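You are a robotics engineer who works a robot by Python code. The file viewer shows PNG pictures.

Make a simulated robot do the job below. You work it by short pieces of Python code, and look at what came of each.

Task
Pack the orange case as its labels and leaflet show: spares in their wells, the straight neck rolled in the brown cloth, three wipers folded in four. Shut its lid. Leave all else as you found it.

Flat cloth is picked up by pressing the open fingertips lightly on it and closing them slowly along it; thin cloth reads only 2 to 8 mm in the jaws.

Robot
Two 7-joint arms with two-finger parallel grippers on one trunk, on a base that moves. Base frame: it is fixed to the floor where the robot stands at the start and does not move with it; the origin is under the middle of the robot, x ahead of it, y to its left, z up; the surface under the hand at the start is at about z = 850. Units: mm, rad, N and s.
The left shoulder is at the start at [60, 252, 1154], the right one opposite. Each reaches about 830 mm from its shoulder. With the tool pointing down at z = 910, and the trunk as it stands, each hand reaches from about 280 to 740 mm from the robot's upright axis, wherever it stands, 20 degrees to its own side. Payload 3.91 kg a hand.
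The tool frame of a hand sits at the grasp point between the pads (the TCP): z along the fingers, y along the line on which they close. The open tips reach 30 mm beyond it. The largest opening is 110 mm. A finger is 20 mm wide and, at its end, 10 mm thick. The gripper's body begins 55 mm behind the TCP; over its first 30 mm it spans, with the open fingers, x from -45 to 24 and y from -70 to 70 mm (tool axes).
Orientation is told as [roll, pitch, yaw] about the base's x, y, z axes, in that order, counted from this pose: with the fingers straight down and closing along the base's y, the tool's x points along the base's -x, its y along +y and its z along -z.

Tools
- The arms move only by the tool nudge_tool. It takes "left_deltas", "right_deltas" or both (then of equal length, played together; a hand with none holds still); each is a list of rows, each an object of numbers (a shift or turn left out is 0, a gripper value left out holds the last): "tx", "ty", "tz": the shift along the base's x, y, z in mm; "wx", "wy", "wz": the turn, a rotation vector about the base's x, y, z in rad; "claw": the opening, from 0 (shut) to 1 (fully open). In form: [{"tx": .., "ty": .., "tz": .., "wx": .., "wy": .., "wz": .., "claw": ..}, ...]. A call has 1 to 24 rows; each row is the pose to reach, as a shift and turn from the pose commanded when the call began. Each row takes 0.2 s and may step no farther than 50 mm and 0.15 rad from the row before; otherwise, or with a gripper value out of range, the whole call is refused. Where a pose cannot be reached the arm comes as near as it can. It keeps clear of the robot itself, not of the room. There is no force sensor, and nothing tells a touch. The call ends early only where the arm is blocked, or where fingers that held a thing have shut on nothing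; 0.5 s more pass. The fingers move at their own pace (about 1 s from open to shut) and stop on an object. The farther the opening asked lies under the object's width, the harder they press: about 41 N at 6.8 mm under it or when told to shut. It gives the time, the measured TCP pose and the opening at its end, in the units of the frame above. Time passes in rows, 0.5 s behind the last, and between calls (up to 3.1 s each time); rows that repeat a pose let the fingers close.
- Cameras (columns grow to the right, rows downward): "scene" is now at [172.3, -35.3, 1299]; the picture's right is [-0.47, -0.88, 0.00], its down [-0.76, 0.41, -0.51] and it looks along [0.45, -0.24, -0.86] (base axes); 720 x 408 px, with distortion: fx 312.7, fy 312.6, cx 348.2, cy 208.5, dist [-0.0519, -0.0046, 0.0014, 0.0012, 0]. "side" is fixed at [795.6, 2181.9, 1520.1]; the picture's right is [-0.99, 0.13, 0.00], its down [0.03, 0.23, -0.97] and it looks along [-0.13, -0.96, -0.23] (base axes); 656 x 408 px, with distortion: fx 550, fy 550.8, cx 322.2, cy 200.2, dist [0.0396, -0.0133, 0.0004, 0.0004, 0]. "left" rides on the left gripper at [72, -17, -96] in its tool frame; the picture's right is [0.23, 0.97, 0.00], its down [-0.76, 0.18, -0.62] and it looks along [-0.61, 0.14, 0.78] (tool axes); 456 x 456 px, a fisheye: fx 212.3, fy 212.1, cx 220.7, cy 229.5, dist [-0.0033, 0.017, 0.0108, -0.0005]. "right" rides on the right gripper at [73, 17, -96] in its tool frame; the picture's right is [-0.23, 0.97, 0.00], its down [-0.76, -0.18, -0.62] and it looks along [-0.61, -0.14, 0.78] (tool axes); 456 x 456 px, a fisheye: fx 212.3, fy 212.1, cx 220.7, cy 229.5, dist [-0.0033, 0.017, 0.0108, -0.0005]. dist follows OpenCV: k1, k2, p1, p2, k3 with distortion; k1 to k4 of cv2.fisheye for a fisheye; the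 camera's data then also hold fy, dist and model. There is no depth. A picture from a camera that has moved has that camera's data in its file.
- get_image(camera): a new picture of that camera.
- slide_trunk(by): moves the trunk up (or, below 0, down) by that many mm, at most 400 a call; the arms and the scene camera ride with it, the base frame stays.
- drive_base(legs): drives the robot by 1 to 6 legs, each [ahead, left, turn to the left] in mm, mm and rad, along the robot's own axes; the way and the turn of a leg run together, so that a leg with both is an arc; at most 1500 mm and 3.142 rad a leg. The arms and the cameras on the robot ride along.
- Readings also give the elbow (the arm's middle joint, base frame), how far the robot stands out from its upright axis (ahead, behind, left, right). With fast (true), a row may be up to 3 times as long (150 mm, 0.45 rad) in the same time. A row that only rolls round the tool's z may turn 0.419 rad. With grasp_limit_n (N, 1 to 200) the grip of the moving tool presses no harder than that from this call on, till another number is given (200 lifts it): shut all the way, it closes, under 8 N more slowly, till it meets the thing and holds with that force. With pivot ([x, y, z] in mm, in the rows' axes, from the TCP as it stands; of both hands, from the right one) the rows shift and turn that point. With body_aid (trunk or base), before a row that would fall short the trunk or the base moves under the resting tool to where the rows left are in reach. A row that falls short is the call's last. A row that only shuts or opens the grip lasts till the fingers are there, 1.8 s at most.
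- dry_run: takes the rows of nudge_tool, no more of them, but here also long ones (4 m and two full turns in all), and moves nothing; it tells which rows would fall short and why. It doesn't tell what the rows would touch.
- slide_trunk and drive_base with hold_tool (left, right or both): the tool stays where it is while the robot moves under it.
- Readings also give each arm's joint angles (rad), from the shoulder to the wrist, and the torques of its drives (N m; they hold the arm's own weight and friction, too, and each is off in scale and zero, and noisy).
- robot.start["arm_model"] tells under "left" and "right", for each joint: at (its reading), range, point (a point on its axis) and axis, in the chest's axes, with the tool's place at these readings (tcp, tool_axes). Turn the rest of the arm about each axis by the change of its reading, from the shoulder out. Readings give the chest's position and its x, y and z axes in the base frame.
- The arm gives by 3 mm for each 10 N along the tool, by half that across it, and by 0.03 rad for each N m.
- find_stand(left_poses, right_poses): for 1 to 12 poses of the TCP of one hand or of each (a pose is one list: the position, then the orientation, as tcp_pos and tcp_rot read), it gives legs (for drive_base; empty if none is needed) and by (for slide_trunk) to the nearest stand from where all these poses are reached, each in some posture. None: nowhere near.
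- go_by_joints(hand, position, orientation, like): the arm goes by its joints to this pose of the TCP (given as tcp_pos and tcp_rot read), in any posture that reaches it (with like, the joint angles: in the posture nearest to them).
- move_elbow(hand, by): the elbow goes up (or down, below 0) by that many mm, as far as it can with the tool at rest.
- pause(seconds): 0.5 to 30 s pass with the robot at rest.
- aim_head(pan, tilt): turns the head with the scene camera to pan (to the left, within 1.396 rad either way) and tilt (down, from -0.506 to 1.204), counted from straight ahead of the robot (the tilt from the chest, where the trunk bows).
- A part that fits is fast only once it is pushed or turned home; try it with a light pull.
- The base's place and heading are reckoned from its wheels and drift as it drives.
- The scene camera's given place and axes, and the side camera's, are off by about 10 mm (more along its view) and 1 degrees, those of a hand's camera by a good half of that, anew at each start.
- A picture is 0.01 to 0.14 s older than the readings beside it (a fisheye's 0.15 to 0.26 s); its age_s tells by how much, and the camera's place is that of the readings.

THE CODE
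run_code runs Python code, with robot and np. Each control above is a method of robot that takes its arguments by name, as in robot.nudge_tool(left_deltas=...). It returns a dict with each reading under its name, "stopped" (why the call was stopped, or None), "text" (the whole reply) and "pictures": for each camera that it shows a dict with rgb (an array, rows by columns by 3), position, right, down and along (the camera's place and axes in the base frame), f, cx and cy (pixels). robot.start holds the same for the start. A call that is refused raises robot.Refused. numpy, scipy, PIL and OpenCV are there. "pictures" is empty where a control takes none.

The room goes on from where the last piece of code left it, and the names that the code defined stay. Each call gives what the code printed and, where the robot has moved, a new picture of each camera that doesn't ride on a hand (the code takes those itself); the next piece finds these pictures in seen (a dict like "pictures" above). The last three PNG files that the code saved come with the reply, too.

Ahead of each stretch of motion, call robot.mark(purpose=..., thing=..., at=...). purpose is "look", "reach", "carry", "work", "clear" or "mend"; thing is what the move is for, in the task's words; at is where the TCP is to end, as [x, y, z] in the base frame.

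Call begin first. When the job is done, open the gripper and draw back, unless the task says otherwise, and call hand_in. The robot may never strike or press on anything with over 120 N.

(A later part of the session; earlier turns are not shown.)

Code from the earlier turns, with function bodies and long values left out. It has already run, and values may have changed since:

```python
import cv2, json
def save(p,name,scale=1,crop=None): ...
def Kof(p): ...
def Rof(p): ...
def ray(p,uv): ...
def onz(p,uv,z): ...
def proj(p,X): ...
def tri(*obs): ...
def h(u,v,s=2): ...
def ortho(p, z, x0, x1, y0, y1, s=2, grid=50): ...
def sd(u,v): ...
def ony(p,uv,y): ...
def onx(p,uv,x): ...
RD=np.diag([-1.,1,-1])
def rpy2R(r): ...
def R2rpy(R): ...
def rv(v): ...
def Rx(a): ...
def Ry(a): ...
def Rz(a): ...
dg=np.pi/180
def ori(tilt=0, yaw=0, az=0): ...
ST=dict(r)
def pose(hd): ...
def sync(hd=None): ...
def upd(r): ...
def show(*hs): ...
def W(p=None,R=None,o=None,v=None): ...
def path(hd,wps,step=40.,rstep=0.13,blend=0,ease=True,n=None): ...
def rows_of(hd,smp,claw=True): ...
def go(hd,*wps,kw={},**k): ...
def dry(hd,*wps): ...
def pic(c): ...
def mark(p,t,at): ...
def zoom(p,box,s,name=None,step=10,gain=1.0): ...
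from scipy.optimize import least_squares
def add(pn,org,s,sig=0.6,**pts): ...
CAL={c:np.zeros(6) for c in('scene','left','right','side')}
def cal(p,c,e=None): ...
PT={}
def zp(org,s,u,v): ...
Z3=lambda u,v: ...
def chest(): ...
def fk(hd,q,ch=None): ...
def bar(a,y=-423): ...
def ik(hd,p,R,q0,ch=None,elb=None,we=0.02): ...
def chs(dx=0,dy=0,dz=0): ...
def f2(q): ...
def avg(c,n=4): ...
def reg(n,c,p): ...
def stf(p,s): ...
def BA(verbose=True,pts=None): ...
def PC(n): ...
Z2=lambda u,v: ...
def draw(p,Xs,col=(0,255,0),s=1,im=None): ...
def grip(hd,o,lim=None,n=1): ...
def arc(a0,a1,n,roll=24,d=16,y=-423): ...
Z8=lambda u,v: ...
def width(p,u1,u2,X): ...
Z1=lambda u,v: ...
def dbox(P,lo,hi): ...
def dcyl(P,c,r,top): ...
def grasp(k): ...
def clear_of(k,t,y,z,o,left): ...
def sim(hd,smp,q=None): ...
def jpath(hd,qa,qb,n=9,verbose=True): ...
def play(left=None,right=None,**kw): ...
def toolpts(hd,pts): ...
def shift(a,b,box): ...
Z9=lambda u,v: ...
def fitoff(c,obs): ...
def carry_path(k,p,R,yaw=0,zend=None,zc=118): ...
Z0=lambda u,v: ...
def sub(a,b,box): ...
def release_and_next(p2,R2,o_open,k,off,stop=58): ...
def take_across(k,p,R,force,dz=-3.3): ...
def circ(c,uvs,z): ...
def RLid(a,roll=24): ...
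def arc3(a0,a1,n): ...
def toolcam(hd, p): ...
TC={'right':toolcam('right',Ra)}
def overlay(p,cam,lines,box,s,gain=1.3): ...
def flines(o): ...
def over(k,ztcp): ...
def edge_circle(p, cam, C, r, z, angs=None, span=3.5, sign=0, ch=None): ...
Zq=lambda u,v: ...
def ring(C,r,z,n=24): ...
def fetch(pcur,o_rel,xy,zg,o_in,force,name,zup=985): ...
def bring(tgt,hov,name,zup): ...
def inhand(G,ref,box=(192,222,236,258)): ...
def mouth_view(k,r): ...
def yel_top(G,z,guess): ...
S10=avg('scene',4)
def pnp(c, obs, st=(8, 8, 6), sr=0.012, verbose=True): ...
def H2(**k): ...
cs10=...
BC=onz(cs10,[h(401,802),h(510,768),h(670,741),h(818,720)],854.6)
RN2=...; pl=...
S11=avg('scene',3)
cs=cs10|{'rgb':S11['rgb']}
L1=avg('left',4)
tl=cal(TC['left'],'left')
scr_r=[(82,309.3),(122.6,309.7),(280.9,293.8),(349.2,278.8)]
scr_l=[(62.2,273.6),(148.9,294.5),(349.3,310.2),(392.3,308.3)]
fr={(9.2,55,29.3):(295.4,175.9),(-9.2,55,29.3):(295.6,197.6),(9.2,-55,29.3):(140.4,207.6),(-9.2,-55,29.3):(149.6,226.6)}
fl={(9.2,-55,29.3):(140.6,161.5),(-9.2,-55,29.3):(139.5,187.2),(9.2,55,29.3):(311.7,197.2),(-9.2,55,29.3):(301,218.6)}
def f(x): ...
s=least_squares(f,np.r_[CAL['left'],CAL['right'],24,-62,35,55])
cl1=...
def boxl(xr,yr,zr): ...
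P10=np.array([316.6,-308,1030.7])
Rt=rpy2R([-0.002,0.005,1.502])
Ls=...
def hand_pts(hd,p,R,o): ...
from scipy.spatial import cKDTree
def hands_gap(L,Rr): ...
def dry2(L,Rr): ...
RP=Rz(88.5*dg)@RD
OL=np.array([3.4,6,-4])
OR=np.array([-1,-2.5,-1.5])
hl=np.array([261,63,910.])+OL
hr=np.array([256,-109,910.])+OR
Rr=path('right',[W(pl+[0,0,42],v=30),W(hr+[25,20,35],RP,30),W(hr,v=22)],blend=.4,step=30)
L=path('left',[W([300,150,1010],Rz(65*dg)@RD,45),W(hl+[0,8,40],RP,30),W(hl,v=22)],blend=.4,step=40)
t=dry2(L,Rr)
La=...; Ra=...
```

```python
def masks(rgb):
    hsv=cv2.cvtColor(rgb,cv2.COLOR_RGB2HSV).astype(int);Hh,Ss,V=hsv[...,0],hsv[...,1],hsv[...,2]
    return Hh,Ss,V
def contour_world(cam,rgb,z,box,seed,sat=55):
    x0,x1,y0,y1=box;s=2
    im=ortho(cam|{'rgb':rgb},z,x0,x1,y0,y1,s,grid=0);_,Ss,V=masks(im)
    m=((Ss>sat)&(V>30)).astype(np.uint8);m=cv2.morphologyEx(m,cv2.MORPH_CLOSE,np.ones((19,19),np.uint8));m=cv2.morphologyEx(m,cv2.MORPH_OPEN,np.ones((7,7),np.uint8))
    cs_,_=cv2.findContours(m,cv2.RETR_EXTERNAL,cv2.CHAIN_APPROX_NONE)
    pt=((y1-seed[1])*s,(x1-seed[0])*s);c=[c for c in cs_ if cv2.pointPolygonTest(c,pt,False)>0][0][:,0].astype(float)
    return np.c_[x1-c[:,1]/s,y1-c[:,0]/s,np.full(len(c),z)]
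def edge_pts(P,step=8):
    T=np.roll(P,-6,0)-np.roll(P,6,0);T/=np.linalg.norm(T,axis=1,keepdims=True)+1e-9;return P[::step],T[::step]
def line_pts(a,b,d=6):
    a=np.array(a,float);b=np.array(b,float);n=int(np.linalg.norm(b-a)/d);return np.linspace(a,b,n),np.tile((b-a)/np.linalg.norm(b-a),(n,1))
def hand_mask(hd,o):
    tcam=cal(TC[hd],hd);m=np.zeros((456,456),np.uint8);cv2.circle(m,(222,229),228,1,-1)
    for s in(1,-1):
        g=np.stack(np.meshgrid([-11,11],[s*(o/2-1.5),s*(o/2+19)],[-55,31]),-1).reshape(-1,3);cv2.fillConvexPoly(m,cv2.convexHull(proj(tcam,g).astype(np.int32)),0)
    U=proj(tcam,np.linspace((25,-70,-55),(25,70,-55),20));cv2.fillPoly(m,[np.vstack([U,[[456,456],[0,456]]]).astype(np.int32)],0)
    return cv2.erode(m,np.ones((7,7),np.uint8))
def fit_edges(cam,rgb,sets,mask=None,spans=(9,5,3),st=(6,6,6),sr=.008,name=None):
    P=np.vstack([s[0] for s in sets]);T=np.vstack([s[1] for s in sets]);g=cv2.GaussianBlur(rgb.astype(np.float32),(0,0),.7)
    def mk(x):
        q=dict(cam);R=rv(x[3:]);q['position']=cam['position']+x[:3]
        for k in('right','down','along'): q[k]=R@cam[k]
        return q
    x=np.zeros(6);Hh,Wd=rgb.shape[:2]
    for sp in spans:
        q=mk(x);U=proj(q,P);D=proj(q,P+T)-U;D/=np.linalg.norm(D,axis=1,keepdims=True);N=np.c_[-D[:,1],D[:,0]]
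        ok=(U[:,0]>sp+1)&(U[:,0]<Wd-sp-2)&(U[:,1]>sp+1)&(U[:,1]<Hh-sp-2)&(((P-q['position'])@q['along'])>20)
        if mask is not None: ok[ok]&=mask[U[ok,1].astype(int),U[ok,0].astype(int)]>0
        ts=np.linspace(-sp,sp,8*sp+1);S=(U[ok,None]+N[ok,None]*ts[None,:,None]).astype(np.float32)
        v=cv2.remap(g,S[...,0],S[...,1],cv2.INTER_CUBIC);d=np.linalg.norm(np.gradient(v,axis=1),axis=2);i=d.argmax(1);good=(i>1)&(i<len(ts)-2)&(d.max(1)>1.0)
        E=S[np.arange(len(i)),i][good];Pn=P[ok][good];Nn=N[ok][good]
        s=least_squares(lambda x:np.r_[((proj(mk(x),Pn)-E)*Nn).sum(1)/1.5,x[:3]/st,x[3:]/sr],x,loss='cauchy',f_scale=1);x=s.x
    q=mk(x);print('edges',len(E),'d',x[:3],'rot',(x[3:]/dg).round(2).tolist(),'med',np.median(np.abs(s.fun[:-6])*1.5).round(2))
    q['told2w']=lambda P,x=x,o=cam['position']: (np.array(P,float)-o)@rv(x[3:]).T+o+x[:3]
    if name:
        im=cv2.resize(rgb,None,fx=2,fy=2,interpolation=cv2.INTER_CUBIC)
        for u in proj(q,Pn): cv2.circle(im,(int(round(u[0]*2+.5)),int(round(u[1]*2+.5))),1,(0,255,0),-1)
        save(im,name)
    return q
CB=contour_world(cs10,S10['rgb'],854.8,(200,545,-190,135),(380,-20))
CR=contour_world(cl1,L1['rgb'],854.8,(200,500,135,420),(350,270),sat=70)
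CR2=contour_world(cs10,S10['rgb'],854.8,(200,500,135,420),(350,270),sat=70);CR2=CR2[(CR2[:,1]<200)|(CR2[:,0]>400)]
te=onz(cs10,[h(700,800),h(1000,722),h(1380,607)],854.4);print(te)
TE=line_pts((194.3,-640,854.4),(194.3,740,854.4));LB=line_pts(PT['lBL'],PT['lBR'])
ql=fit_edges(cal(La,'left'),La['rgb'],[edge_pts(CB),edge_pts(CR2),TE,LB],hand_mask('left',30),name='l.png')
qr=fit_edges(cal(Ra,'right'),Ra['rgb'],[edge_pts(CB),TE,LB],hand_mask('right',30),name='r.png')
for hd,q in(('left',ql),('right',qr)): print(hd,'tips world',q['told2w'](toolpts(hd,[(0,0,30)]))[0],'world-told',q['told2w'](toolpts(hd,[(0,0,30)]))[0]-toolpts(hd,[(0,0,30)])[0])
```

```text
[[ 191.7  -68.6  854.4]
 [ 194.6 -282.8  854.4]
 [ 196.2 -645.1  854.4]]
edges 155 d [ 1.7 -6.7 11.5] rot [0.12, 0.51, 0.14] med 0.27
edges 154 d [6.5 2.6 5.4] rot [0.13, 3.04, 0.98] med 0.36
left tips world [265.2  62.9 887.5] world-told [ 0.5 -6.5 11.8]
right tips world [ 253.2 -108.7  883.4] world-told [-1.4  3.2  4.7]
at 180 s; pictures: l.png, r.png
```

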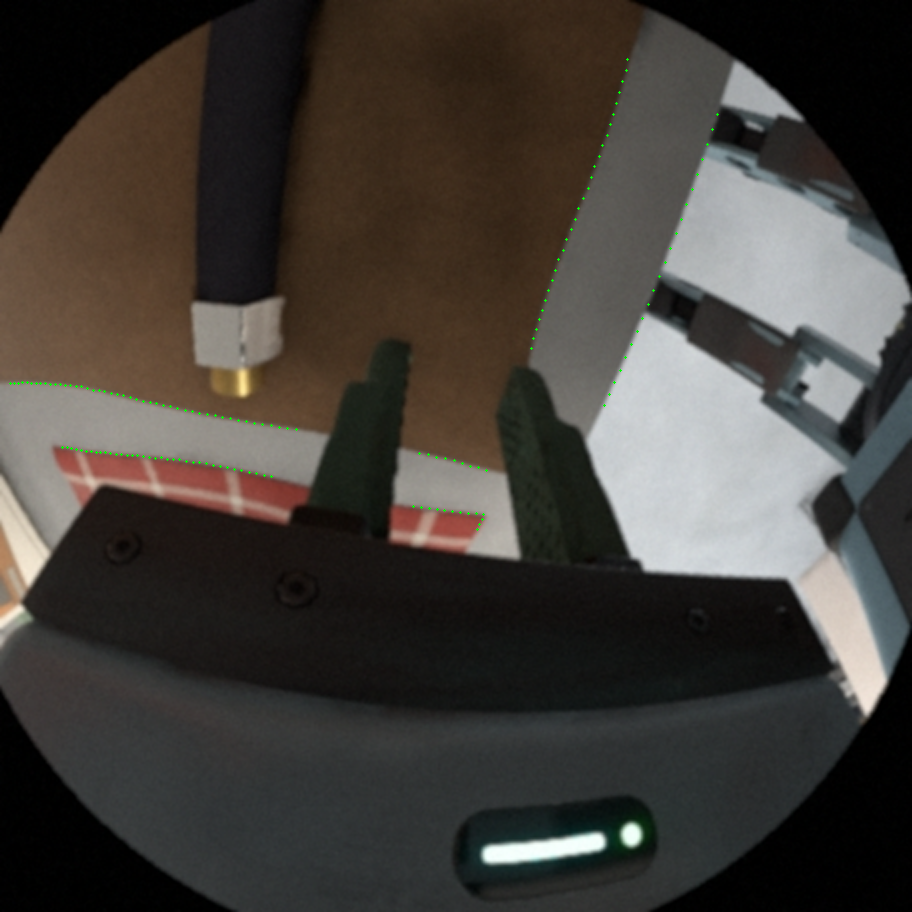

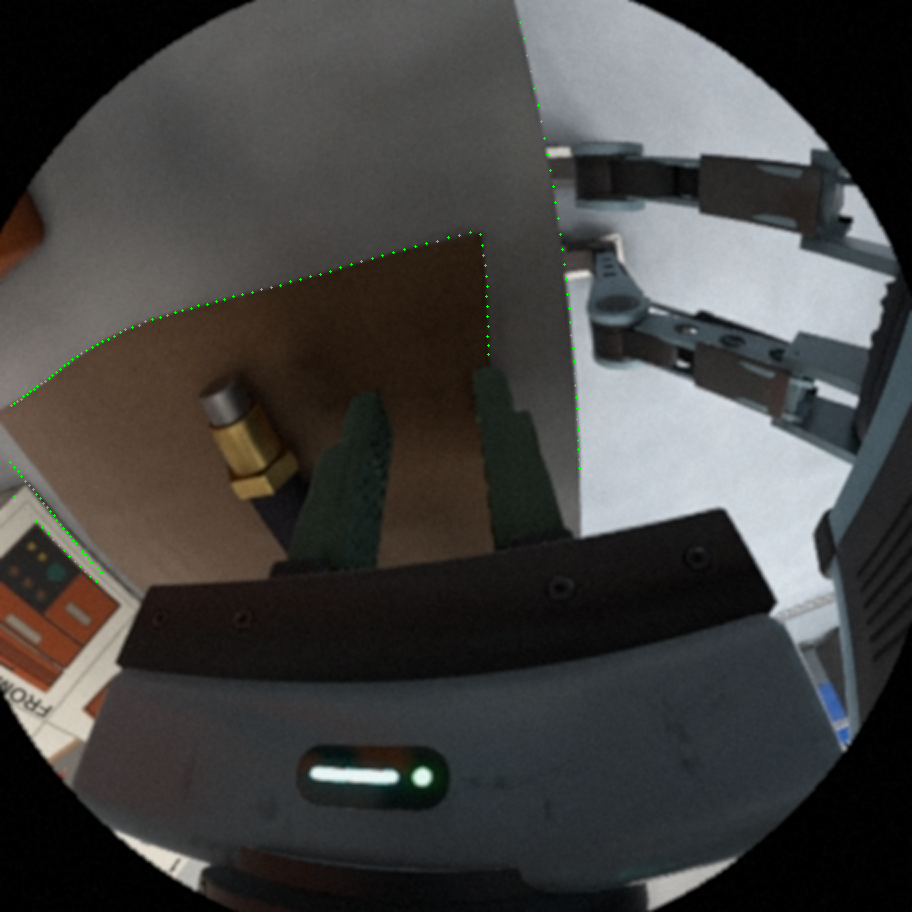

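```python
for sr in(.008,.002):
    ql=fit_edges(cal(La,'left'),La['rgb'],[edge_pts(CB),edge_pts(CR2),TE],hand_mask('left',30),sr=sr)
    qr=fit_edges(cal(Ra,'right'),Ra['rgb'],[edge_pts(CB),TE],hand_mask('right',30),sr=sr)
    for hd,q in(('left',ql),('right',qr)): print(hd,'tips world',q['told2w'](toolpts(hd,[(0,0,30)]))[0],'world-told',q['told2w'](toolpts(hd,[(0,0,30)]))[0]-toolpts(hd,[(0,0,30)])[0])
q1=fit_edges(cal(L1,'left'),L1['rgb'],[edge_pts(CB),edge_pts(CR2),TE],hand_mask('left',110))
save(overlay(La,cal(TC['left'],'left'),flines(30),(130,150,340,300),5,1.8),'a.png')
cla=cal(La,'left');print('neck sleeve dia',[width(cla,h(198,210),h(280,210),[337,20,z]) for z in(858,870)])
```

```text
edges 155 d [ 1.7 -6.7 11.5] rot [0.12, 0.51, 0.14] med 0.27
edges 139 d [6.5 2.4 5.5] rot [0.17, 3.02, 1.0] med 0.36
left tips world [265.2  62.9 887.5] world-told [ 0.5 -6.5 11.8]
right tips world [ 253.2 -108.8  883.6] world-told [-1.5  3.   4.9]
edges 155 d [ 0.7 -7.4 12.4] rot [0.02, 0.09, 0.01] med 0.4
edges 139 d [6.2 2.8 5.4] rot [0.01, 2.94, 0.98] med 0.28
left tips world [265.2  61.9 888.2] world-told [ 0.5 -7.4 12.5]
right tips world [ 253.  -108.7  883.3] world-told [-1.6  3.1  4.6]
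edges 356 d [ 0.1 -3.8  6.6] rot [0.08, 0.09, -0.1] med 0.26
neck sleeve dia [np.float64(25.98123855290217), np.float64(24.025341521599564)]
at 180 s; pictures: a.png
```

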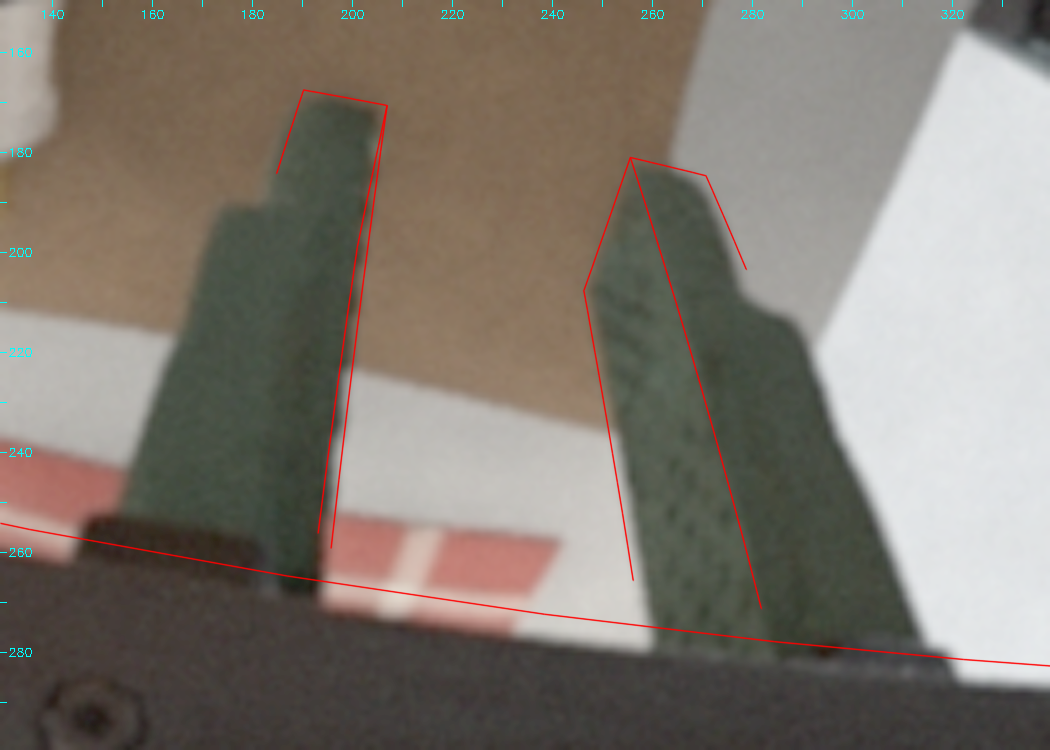

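```python
cra=cal(Ra,'right')
PT['bNR']=BC[3];PT['cbNL']=np.array([396.5,-226.5,854.6])
print(proj(cra,np.array([PT['bNR'],PT['bFR'],PT['lBR']])),h(482,233),h(0,412),h(28,485))
im=cv2.resize(Ra['rgb'],None,fx=2,fy=2,interpolation=cv2.INTER_CUBIC)
for u in proj(cra,np.vstack([CB[::8],TE[0],LB[0]])): cv2.circle(im,(int(round(u[0]*2+.5)),int(round(u[1]*2+.5))),1,(0,255,0),-1)
save(im,'r.png')
pp=pic('right');print(pp['position'],Ra['position'],pp['along'],shift(Ra,pp,(225,100,255,135)))
```

```text
[[244.7 119.2]
 [ -0.5 210.9]
 [ 15.6 246.4]] (240.75, 116.25) (-0.25, 205.75) (13.75, 242.25)
[ 236.1 -184.2 1004.9] [ 236.1 -184.2 1004.9] [ 0.2  0.6 -0.8] (0.0, 0.0, 0.99)
at 180 s; pictures: r.png
```

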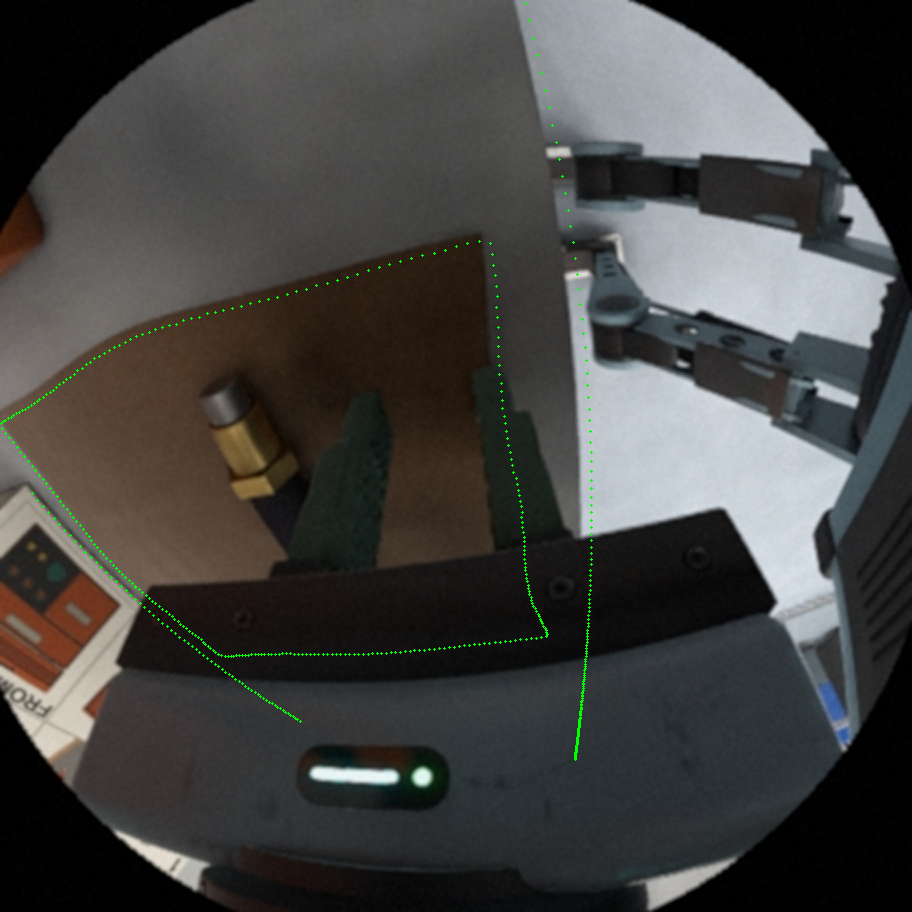

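```python
def fit_edges(cam,rgb,sets,mask=None,spans=(8,4,2.5),st=(6,6,6),sr=.006,name=None,verbose=True):
    P=np.vstack([s[0] for s in sets]);T=np.vstack([s[1] for s in sets]);g=cv2.GaussianBlur(rgb.astype(np.float32),(0,0),.7)
    def mk(x):
        q=dict(cam);R=rv(x[3:]);q['position']=cam['position']+x[:3]
        for k in('right','down','along'): q[k]=R@cam[k]
        return q
    x=np.zeros(6);Hh,Wd=rgb.shape[:2]
    for sp in spans:
        q=mk(x);U=proj(q,P);D=proj(q,P+T)-U;sc=np.linalg.norm(D,axis=1,keepdims=True);D/=sc;N=np.c_[-D[:,1],D[:,0]]
        ok=(U[:,0]>sp+1)&(U[:,0]<Wd-sp-2)&(U[:,1]>sp+1)&(U[:,1]<Hh-sp-2)&(((P-q['position'])@q['along'])>20)
        if mask is not None: ok[ok]&=mask[U[ok,1].astype(int),U[ok,0].astype(int)]>0
        ts=np.linspace(-sp,sp,int(8*sp+1));S=(U[ok,None]+N[ok,None]*ts[None,:,None]).astype(np.float32)
        v=cv2.remap(g,S[...,0],S[...,1],cv2.INTER_CUBIC);d=np.linalg.norm(np.gradient(v,axis=1),axis=2);i=d.argmax(1);good=(i>1)&(i<len(ts)-2)&(d.max(1)>1.0)
        E=S[np.arange(len(i)),i][good];Pn=P[ok][good];Nn=N[ok][good];w=np.sqrt(np.clip(sc[ok][good,0],.1,1.5))/2.5
        def f(x):
            r=((proj(mk(x),Pn)-E)*Nn).sum(1);k=max(1.,sp/3)
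            return np.r_[w*np.sign(r)*k*np.sqrt(np.log1p((r/k)**2)),x[:3]/st,x[3:]/sr]
        s=least_squares(f,x);x=s.x
    q=mk(x)
    if verbose: print('edges',len(E),'d',x[:3],'rot',(x[3:]/dg).round(2).tolist(),'med',np.median(np.abs(((proj(q,Pn)-E)*Nn).sum(1))).round(2))
    q['told2w']=lambda P,x=x,o=cam['position']: (np.array(P,float)-o)@rv(x[3:]).T+o+x[:3]
    if name:
        im=cv2.resize(rgb,None,fx=2,fy=2,interpolation=cv2.INTER_CUBIC)
        for u in proj(q,Pn): cv2.circle(im,(int(round(u[0]*2+.5)),int(round(u[1]*2+.5))),1,(0,255,0),-1)
        save(im,name)
    return q
def sel(s,f): m=f(s[0]);return s[0][m],s[1][m]
EB=sel(edge_pts(CB),lambda P:P[:,0]<515)
ql=fit_edges(cal(La,'left'),La['rgb'],[EB,edge_pts(CR2),TE],hand_mask('left',30))
qr=fit_edges(cal(Ra,'right'),Ra['rgb'],[EB,TE],hand_mask('right',30))
qr2=pnp(cra,H2(bNR=(482,233),bFR=(0,412),lBR=(28,485)),sr=.005)
for hd,q in(('left',ql),('right',qr),('right',qr2)): print(hd,'tips world',q['told2w'](toolpts(hd,[(0,0,30)]))[0],'world-told',q['told2w'](toolpts(hd,[(0,0,30)]))[0]-toolpts(hd,[(0,0,30)])[0])
```

```text
edges 156 d [ 0.5 -5.7 10.5] rot [0.04, 0.24, -0.01] med 0.31
edges 116 d [-2.4  2.7  5. ] rot [0.07, 0.02, 0.58] med 0.52
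pnp d [-1.9  2.3  4.3] rot [-0.06, -0.06, 0.46] res 0.9
left tips world [264.7  63.7 886.4] world-told [ 0.  -5.6 10.7]
right tips world [ 251.4 -108.8  883.8] world-told [-3.2  3.   5.1]
right tips world [ 252.2 -109.5  882.9] world-told [-2.4  2.4  4.2]
at 180 s; pictures: none, as the robot has not moved
```

```python
def jac(hd):
    P,R,pts,ax=fk(hd,ST[hd+'_joint angles']);tip=P+R[:,2]*30
    return np.cross(ax,tip-pts)/1000.
def force(hd,t0):
    J=jac(hd);dt=np.array(ST[hd+'_joint torques'])-t0;w=1/np.array([.6,.6,.45,.4,.08,.08,.05])
    F=np.linalg.lstsq(-J*w[:,None],dt*w,rcond=None)[0];Fz=-(J[:,2]*w)@(dt*w)/((J[:,2]*w)@(J[:,2]*w))
    return F.round(1).tolist(),round(float(Fz),1),dt.round(2).tolist()
TQ={hd:np.array(ST[hd+'_joint torques']) for hd in('left','right')}
pL=np.array([261,69,875.]);pR=np.array([258.7,-111.5,880.])
mark('work','brown cloth, near edge',pR)
play(left=path('left',[W(pL+[0,0,10],v=20),W(pL,v=6)],ease=False,n=3),right=path('right',[W(pR+[0,0,10],v=20),W(pR,v=6)],ease=False,n=3));show()
for hd in TQ: print(hd,force(hd,TQ[hd]),jac(hd)[:,2].round(2).tolist())
Lb=avg('left',3);Rb=avg('right',3)
ql=fit_edges(cal(Lb,'left'),Lb['rgb'],[EB,edge_pts(CR2),TE],hand_mask('left',30),spans=(12,6,3));qr=fit_edges(cal(Rb,'right'),Rb['rgb'],[EB,TE],hand_mask('right',30))
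for hd,q in(('left',ql),('right',qr)): print(hd,'tips world',q['told2w'](toolpts(hd,[(0,0,30)]))[0])
save(np.hstack([zoom(Lb,(130,110,340,290),3.5,gain=1.8),zoom(Rb,(120,110,330,290),3.5,gain=1.8)]),'a.png')
```

```text
left pos [261.2, 69.2, 882.3] rot [-0.002, 0.0, 1.546] open 30.0 elb [301.1, 368.9, 1131.1] 
   q [1.96, 0.546, -1.822, 2.311, -1.792, 1.398, 0.201] tq [9.07, 1.95, 2.29, 0.89, 0.33, -1.01, -0.4] 
   cmd [261.  69. 875.]
right pos [257.7, -111.8, 882.8] rot [0.0, -0.002, 1.548] open 28.1 elb [283.0, -419.0, 1048.1] 
   q [1.651, 0.51, -1.518, 2.285, 1.255, -1.677, 0.197] tq [10.29, -0.21, 5.2, 1.41, -0.02, -0.01, -0.1] 
   cmd [ 258.7 -111.5  880. ]
t 181.2 stopped None base [-58.0, -29.6, -0.007] chest [-19.8, -28.7, 1162.5]
left ([0.5, 2.6, 17.4], 16.2, [-4.35, -1.85, -4.38, -0.62, -0.03, -0.57, 0.09]) [0.26, -0.01, 0.27, 0.06, -0.0, 0.0, -0.0]
right ([0.2, -0.2, 7.2], 7.2, [-1.54, -0.47, -2.23, -0.63, 0.02, 0.02, -0.06]) [0.26, -0.06, 0.27, 0.1, 0.0, 0.0, -0.0]
edges 89 d [ 1.3 -7.2  8.3] rot [0.01, 0.23, 0.02] med 0.36
edges 100 d [-3.3  2.7  2.8] rot [0.09, 0.03, 0.57] med 0.6
left tips world [262.1  62.1 860.7]
right tips world [ 253.6 -108.6  855.7]
at 181 s; pictures: scene, side, a.png
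```

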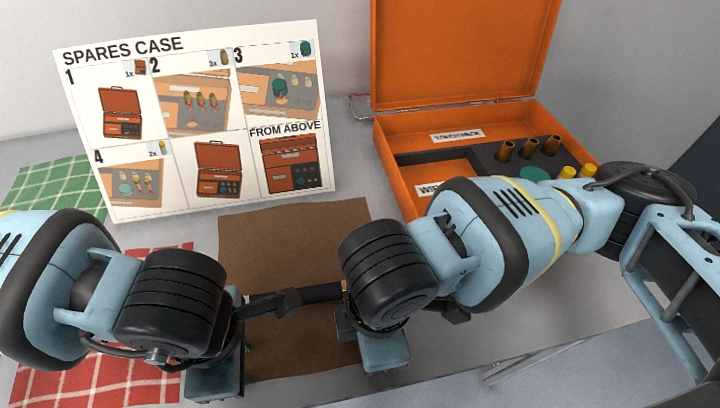

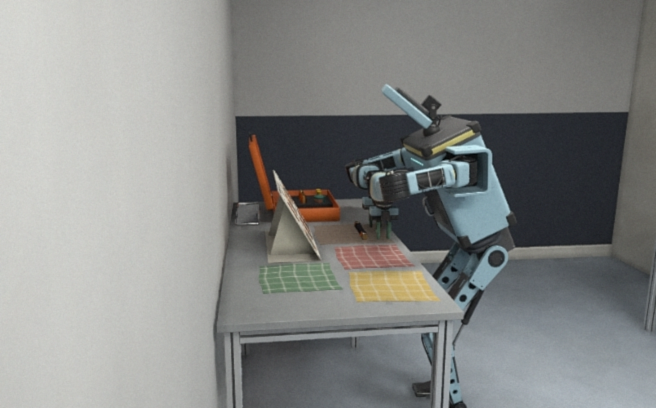

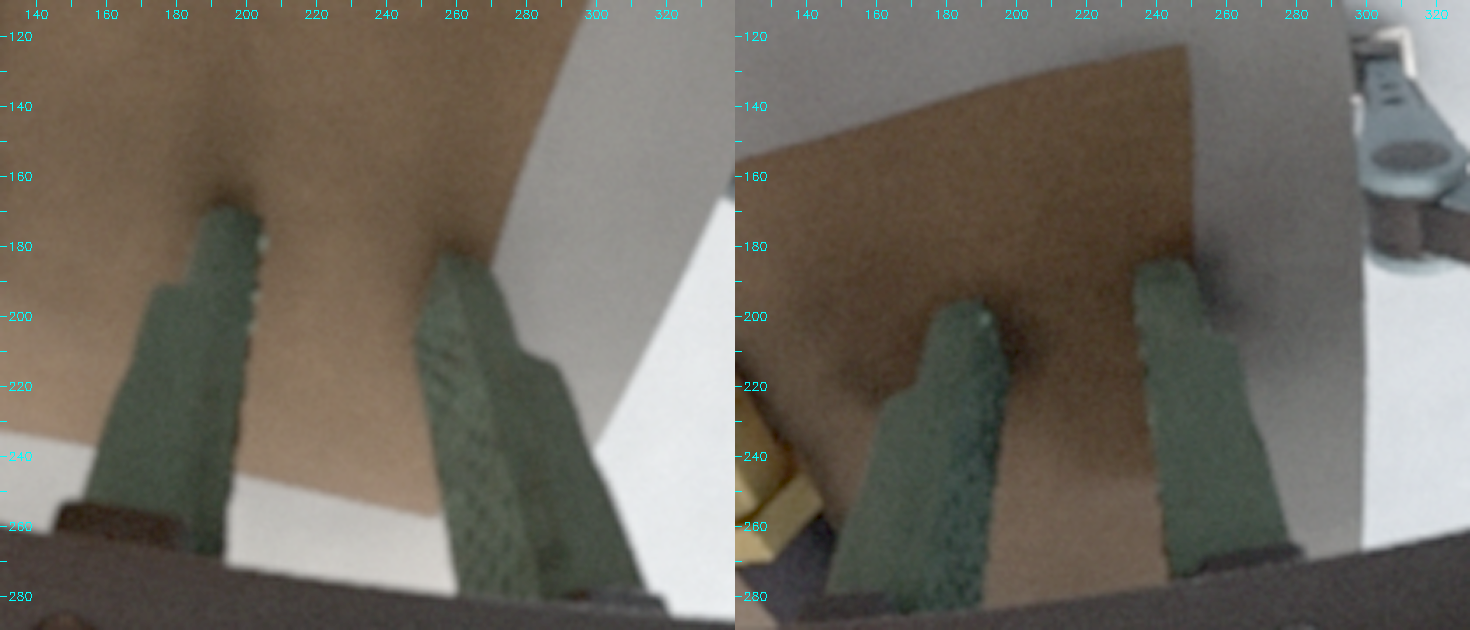

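```python
pL=np.array([261,69,879.3]);pR=np.array([258.7,-111.5,880.])
os_=[30,25,20,15,0,0,0]
play(left=[(pL,RP,o) for o in os_],right=[(pR,RP,o) for o in os_],grasp_limit_n=30);show()
Lb=avg('left',3);Rb=avg('right',3)
save(np.hstack([zoom(Lb,(110,70,360,290),3,gain=1.8),zoom(Rb,(100,70,350,290),3,gain=1.8)]),'a.png')
```

```text
left pos [261.4, 68.5, 882.3] rot [-0.004, 0.002, 1.548] open 2.0 elb [301.1, 368.9, 1131.1] 
   q [1.958, 0.546, -1.82, 2.313, -1.794, 1.398, 0.206] tq [11.74, 2.91, 4.86, 1.56, 0.63, -0.64, -0.46] 
   cmd [261.   69.  879.3]
right pos [258.5, -111.3, 882.8] rot [0.0, -0.002, 1.548] open 1.6 elb [284.2, -419.0, 1047.9] 
   q [1.653, 0.51, -1.517, 2.285, 1.255, -1.677, 0.195] tq [10.31, -0.34, 5.56, 1.54, -0.14, 0.05, -0.07] 
   cmd [ 258.7 -111.5  880. ]
t 183.3 stopped None base [-58.0, -29.7, -0.007] chest [-19.3, -28.8, 1162.3]
at 183 s; pictures: scene, side, a.png
```

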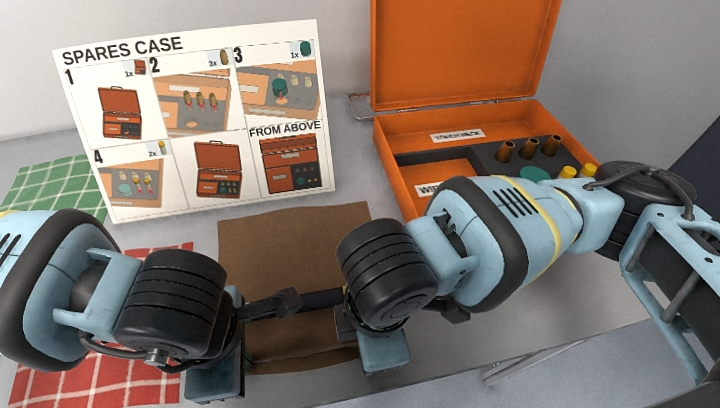

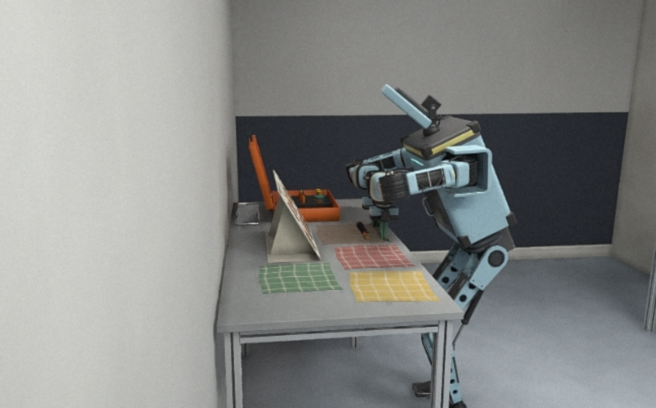

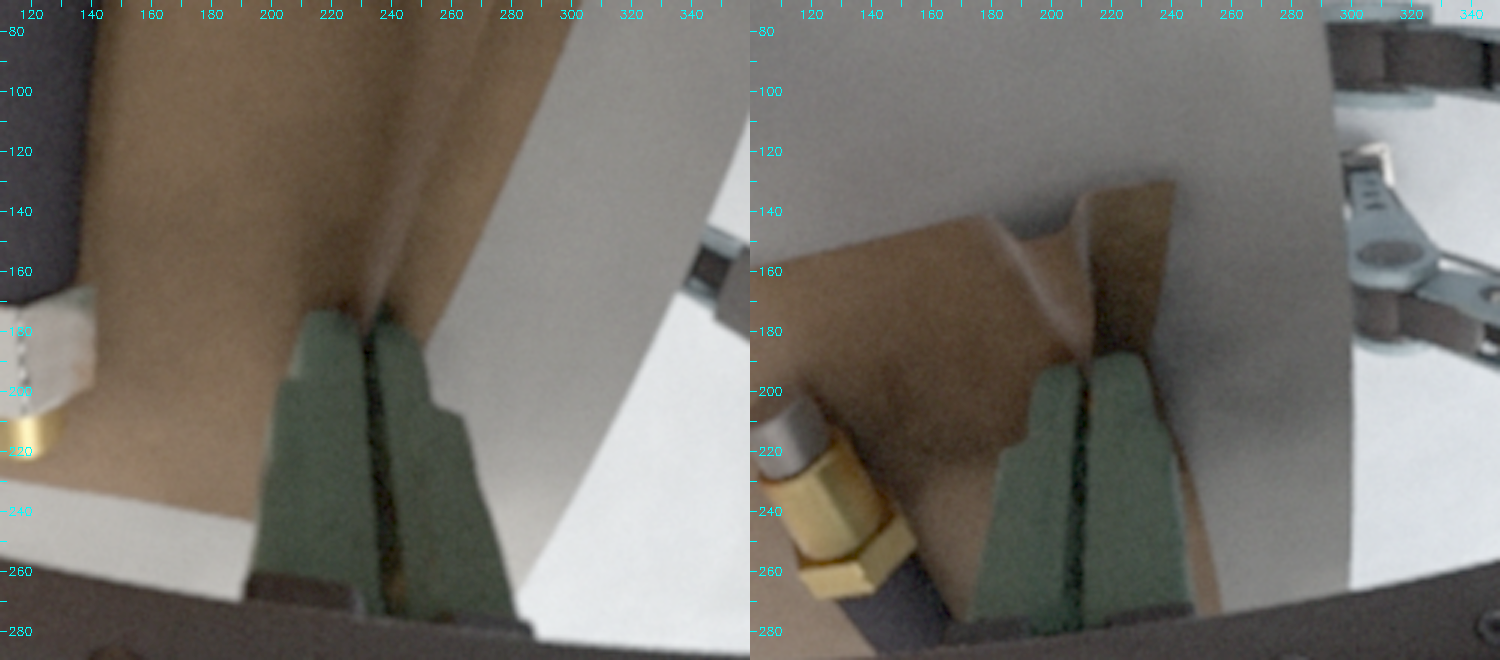

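```python
OFFW={'left':np.array([1,-7,3.]),'right':np.array([-3.5,2.7,3.])}
def wcam(p,hd,dz=0):
    q=cal(p,hd);q['position']=q['position']+OFFW[hd]+[0,0,dz];return q
wl=wcam(Lb,'left',5);wr=wcam(Rb,'right')
print('left: sleeve/hex',onz(wl,(118,171),871),onz(wl,(118,218),871),onz(wl,(121,80),871),'right',onz(wr,(111,212),871),onz(wr,(146,272),871))
Sx=avg('scene',2);print(onz(cs10,[(218,220.5),(366,201.5),(300,296),(335,293)],854.8),onz(cs10,[(310,299),(340,295)],871))
def tip2tcp(hd,tipw,R): return np.array(tipw,float)-OFFW[hd]-R[:,2]*30
```

```text
left: sleeve/hex [327.6  53.7 871. ] [330.1  88.1 871. ] [326.9   3.2 871. ] right [ 324.6 -129.5  871. ] [328.5 -66.8 871. ]
[[ 518.6  111.5  854.8]
 [ 510.1 -166.6  854.8]
 [ 344.9  -21.7  854.8]
 [ 339.3  -75.8  854.8]] [[330.2 -36.9 871. ]
 [327.8 -81.8 871. ]]
at 183 s; pictures: none, as the robot has not moved
```

```python
rel=np.array([(-63,0,0),(-54,16,0),(-39,29,3),(-20,37,9),(-3,36,17),(9,30,25),(18,23,32),(23,17,38),(25,14,41)],float)
def flap(hd,xn,y,x0):
    out=[]
    for i,(dx,dz,pt) in enumerate(rel):
        f=1-i/(len(rel)-1);R=Ry(pt*dg)@RP
        out.append((tip2tcp(hd,[xn+dx+(x0-(xn-66))*f,y,871+dz],R),R,0))
    return out
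L=flap('left',328,62.5,262.4);Rr=flap('right',326,-109,255)
print(hands_gap(L,Rr));t=dry2(L,Rr);print(t)
if 'every' in t:
    mark('work','brown cloth',Rr[-1][0]);play(left=L,right=Rr);show()
    Lb=avg('left',3);Rb=avg('right',3)
    save(np.hstack([zoom(Lb,(30,0,400,300),2,gain=1.8),zoom(Rb,(30,0,400,300),2,gain=1.8)]),'a.png')
    save(zoom(avg('scene',3),(170,170,450,408),4,gain=1.4),'b.png')
```

```text
[28, 28, 29, 29, 29, 29, 29, 28, 28]
every row is in reach
left pos [371.2, 69.4, 905.4] rot [0.712, 0.019, 1.555] open 2.0 elb [319.0, 316.0, 1108.2] 
   q [1.88, 0.377, -1.689, 1.403, -1.049, 1.751, -0.548] tq [18.24, 2.14, 7.79, -0.28, 0.84, 0.01, -0.45] 
   cmd [371.7  69.5 904.6]
right pos [374.3, -111.4, 904.6] rot [0.718, 0.016, 1.55] open 1.6 elb [316.0, -357.1, 1085.0] 
   q [1.798, 0.316, -1.566, 1.339, 2.011, -1.833, -0.466] tq [17.18, 0.02, 8.31, 1.4, 0.43, -0.31, -0.03] 
   cmd [ 374.2 -111.7  904.6]
t 185.6 stopped None base [-58.0, -29.7, -0.007] chest [-18.6, -28.6, 1162.0]
at 186 s; pictures: scene, side, a.png, b.png
```

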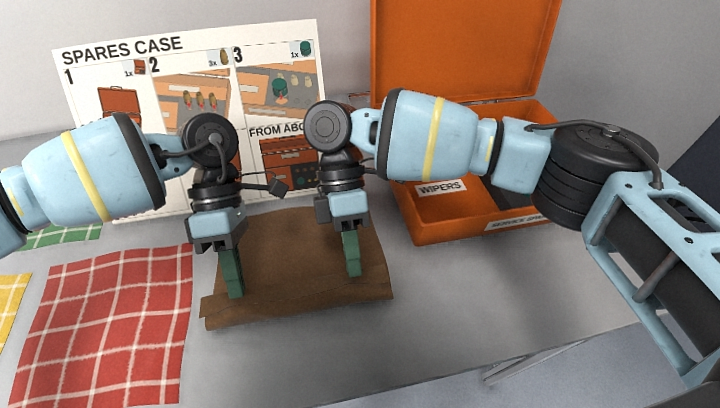

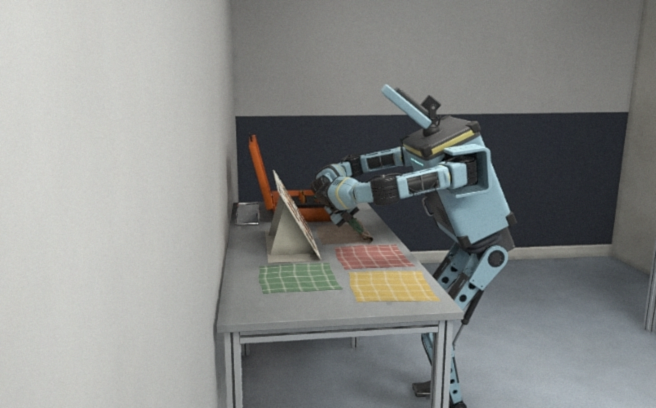

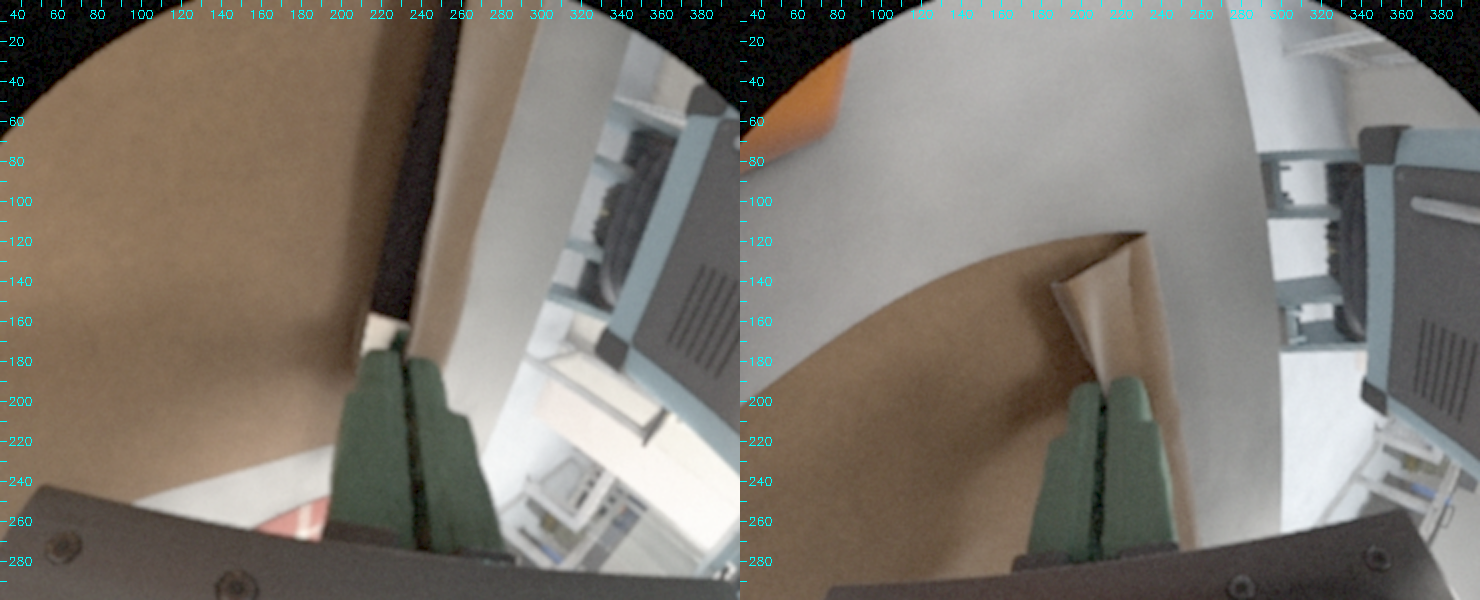

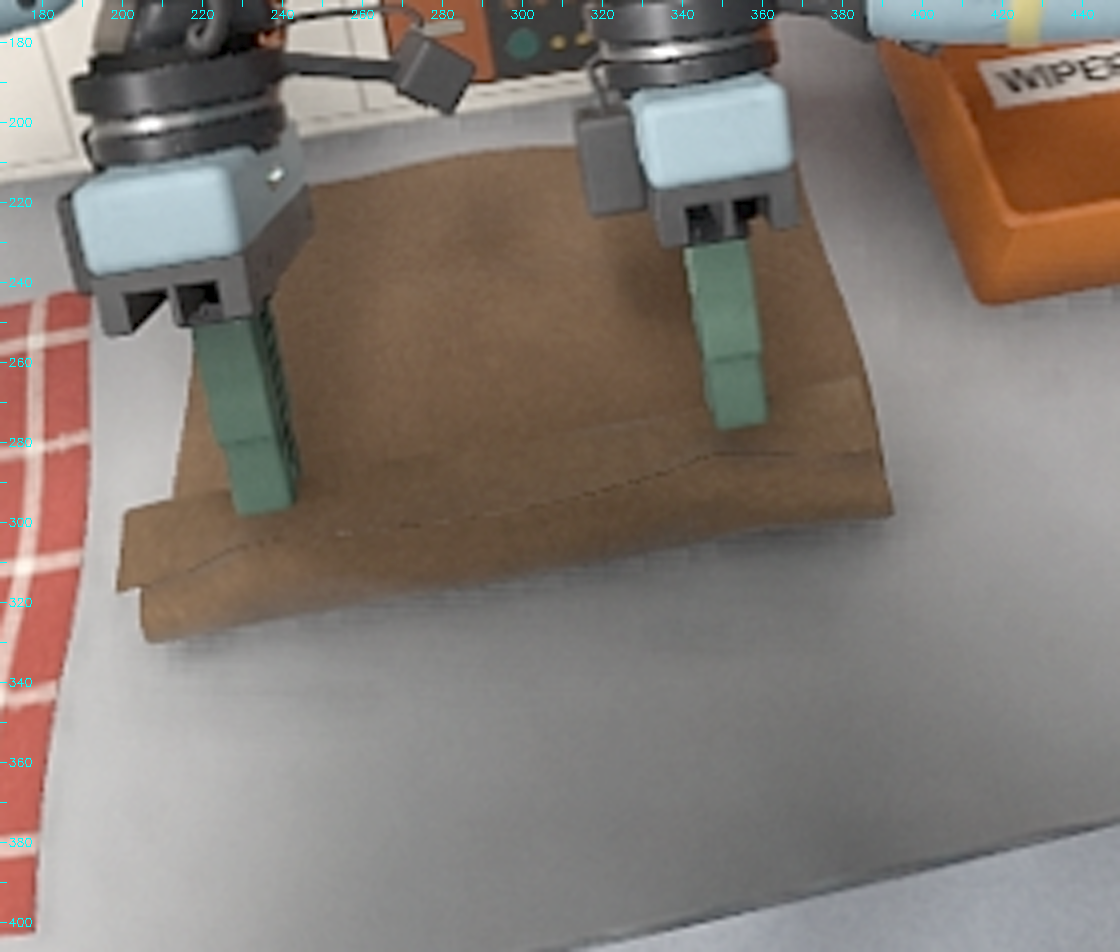

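```python
wl=wcam(Lb,'left',5);print('neck',onz(wl,(224,158),871),onz(wl,(250,20),871),'rear',onz(cs10,[(206,329),(300,312),(392,298)],865))
def tips(seq):
    out={}
    for hd,y,xo in(('left',62.5,1),('right',-109,-1)):
        out[hd]=[(tip2tcp(hd,[x+xo,y,z],Ry(pt*dg)@RP),Ry(pt*dg)@RP,o) for x,z,pt,o in seq]
    return out
play(**tips([(360,882,39,0),(369,877,36,0),(376,872,34,0),(379,870,33,0)]));show()
Lb=avg('left',3);Rb=avg('right',3)
save(np.hstack([zoom(Lb,(30,0,400,300),2,gain=1.8),zoom(Rb,(30,0,400,300),2,gain=1.8)]),'a.png')
save(zoom(avg('scene',3),(170,170,450,360),4,gain=1.4),'b.png')
```

```text
neck [341.6  49.3 871. ] [347.1 -41.6 871. ] rear [[ 315.9  115.8  865. ]
 [ 315.7  -19.7  865. ]
 [ 310.1 -158.4  865. ]]
left pos [395.3, 69.6, 892.1] rot [0.574, 0.015, 1.551] open 2.0 elb [320.0, 313.9, 1111.0] 
   q [1.89, 0.372, -1.698, 1.388, -1.159, 1.684, -0.576] tq [17.93, 2.28, 6.71, 0.45, 0.89, -0.07, -0.49] 
   cmd [395.3  69.5 892.2]
right pos [398.2, -112.0, 892.2] rot [0.578, 0.017, 1.546] open 1.6 elb [317.2, -355.7, 1089.1] 
   q [1.812, 0.311, -1.573, 1.326, 1.895, -1.77, -0.499] tq [17.58, -0.09, 8.19, 1.4, 0.37, -0.37, -0.03] 
   cmd [ 397.8 -111.7  892.2]
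t 186.8 stopped None base [-58.0, -29.6, -0.007] chest [-18.6, -28.6, 1162.0]
at 187 s; pictures: scene, side, a.png, b.png
```

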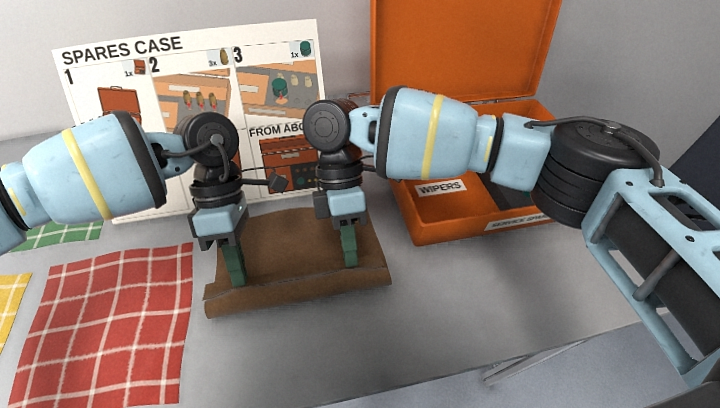

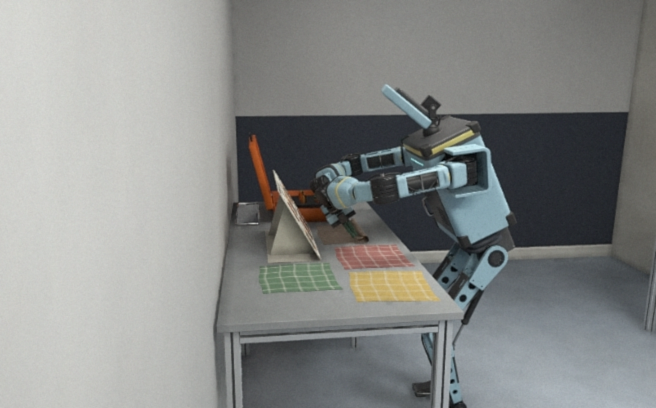

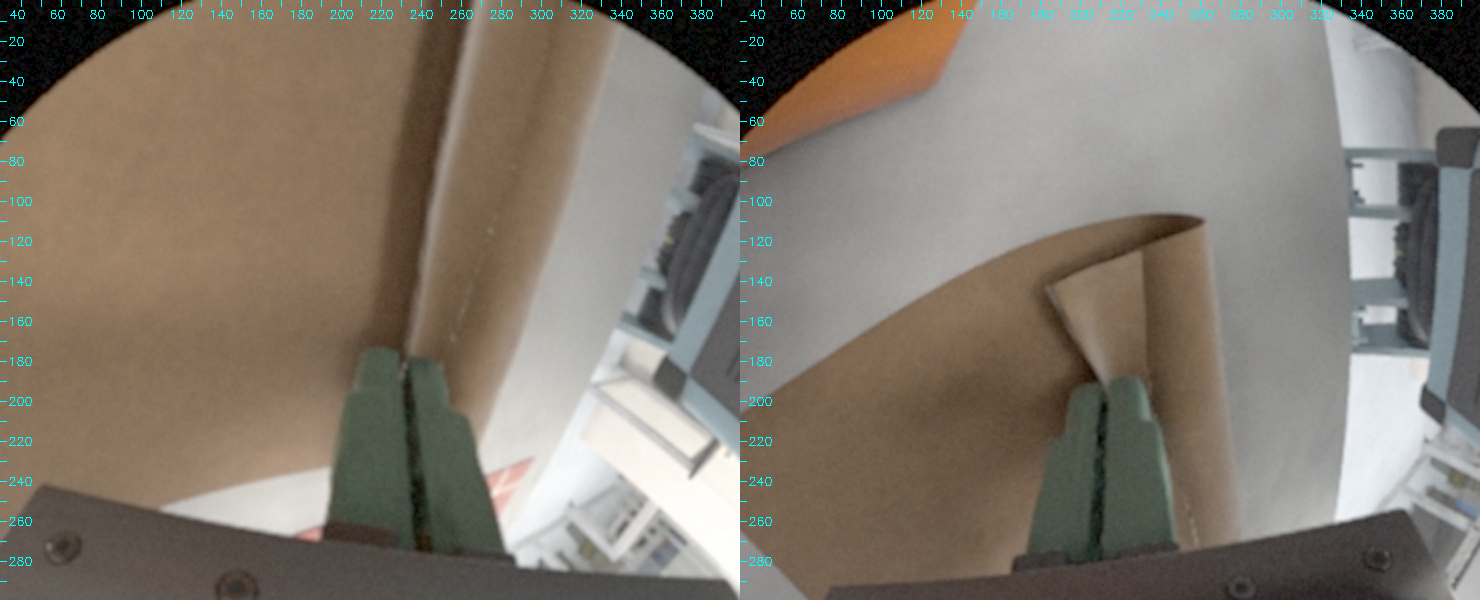

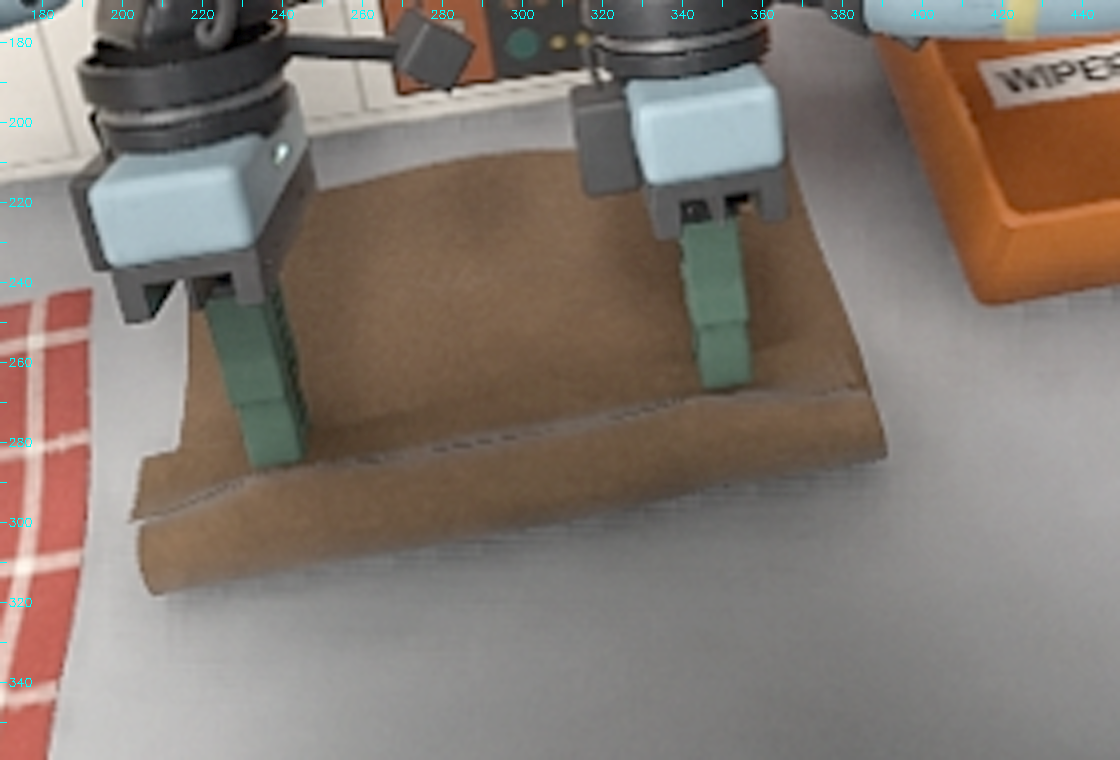

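```python
s_=tips([(386,872,31,20)])
mark('clear','brown cloth',s_['right'][0][0]+[20,0,60])
play(**tips([(384,871,32,20),(386,872,31,20),(386,872,31,20),(396,888,29,20),(404,912,24,24),(408,935,18,30)]),grasp_limit_n=200);show()
Lb=avg('left',3);Rb=avg('right',3)
save(np.hstack([zoom(Lb,(30,0,400,300),2,gain=1.8),zoom(Rb,(30,0,400,300),2,gain=1.8)]),'a.png')
Sx=avg('scene',3);save(zoom(Sx,(170,170,450,360),4,gain=1.4),'b.png')
```

```text
left pos [417.9, 69.9, 960.5] rot [0.31, 0.007, 1.548] open 29.6 elb [316.0, 334.1, 1161.0] 
   q [2.044, 0.433, -1.651, 1.555, -1.26, 1.639, -0.468] tq [17.17, 2.23, 7.49, -0.55, 0.77, -0.21, -0.43] 
   cmd [417.3  69.5 960.5]
right pos [419.8, -112.2, 960.4] rot [0.314, 0.009, 1.543] open 29.6 elb [318.1, -376.1, 1138.9] 
   q [1.965, 0.374, -1.539, 1.504, 1.812, -1.714, -0.398] tq [16.96, -0.87, 8.81, 0.23, 0.37, -0.26, -0.13] 
   cmd [ 419.8 -111.7  960.5]
t 188.7 stopped None base [-58.0, -29.6, -0.007] chest [-17.9, -28.6, 1161.7]
at 189 s; pictures: scene, side, a.png, b.png
```

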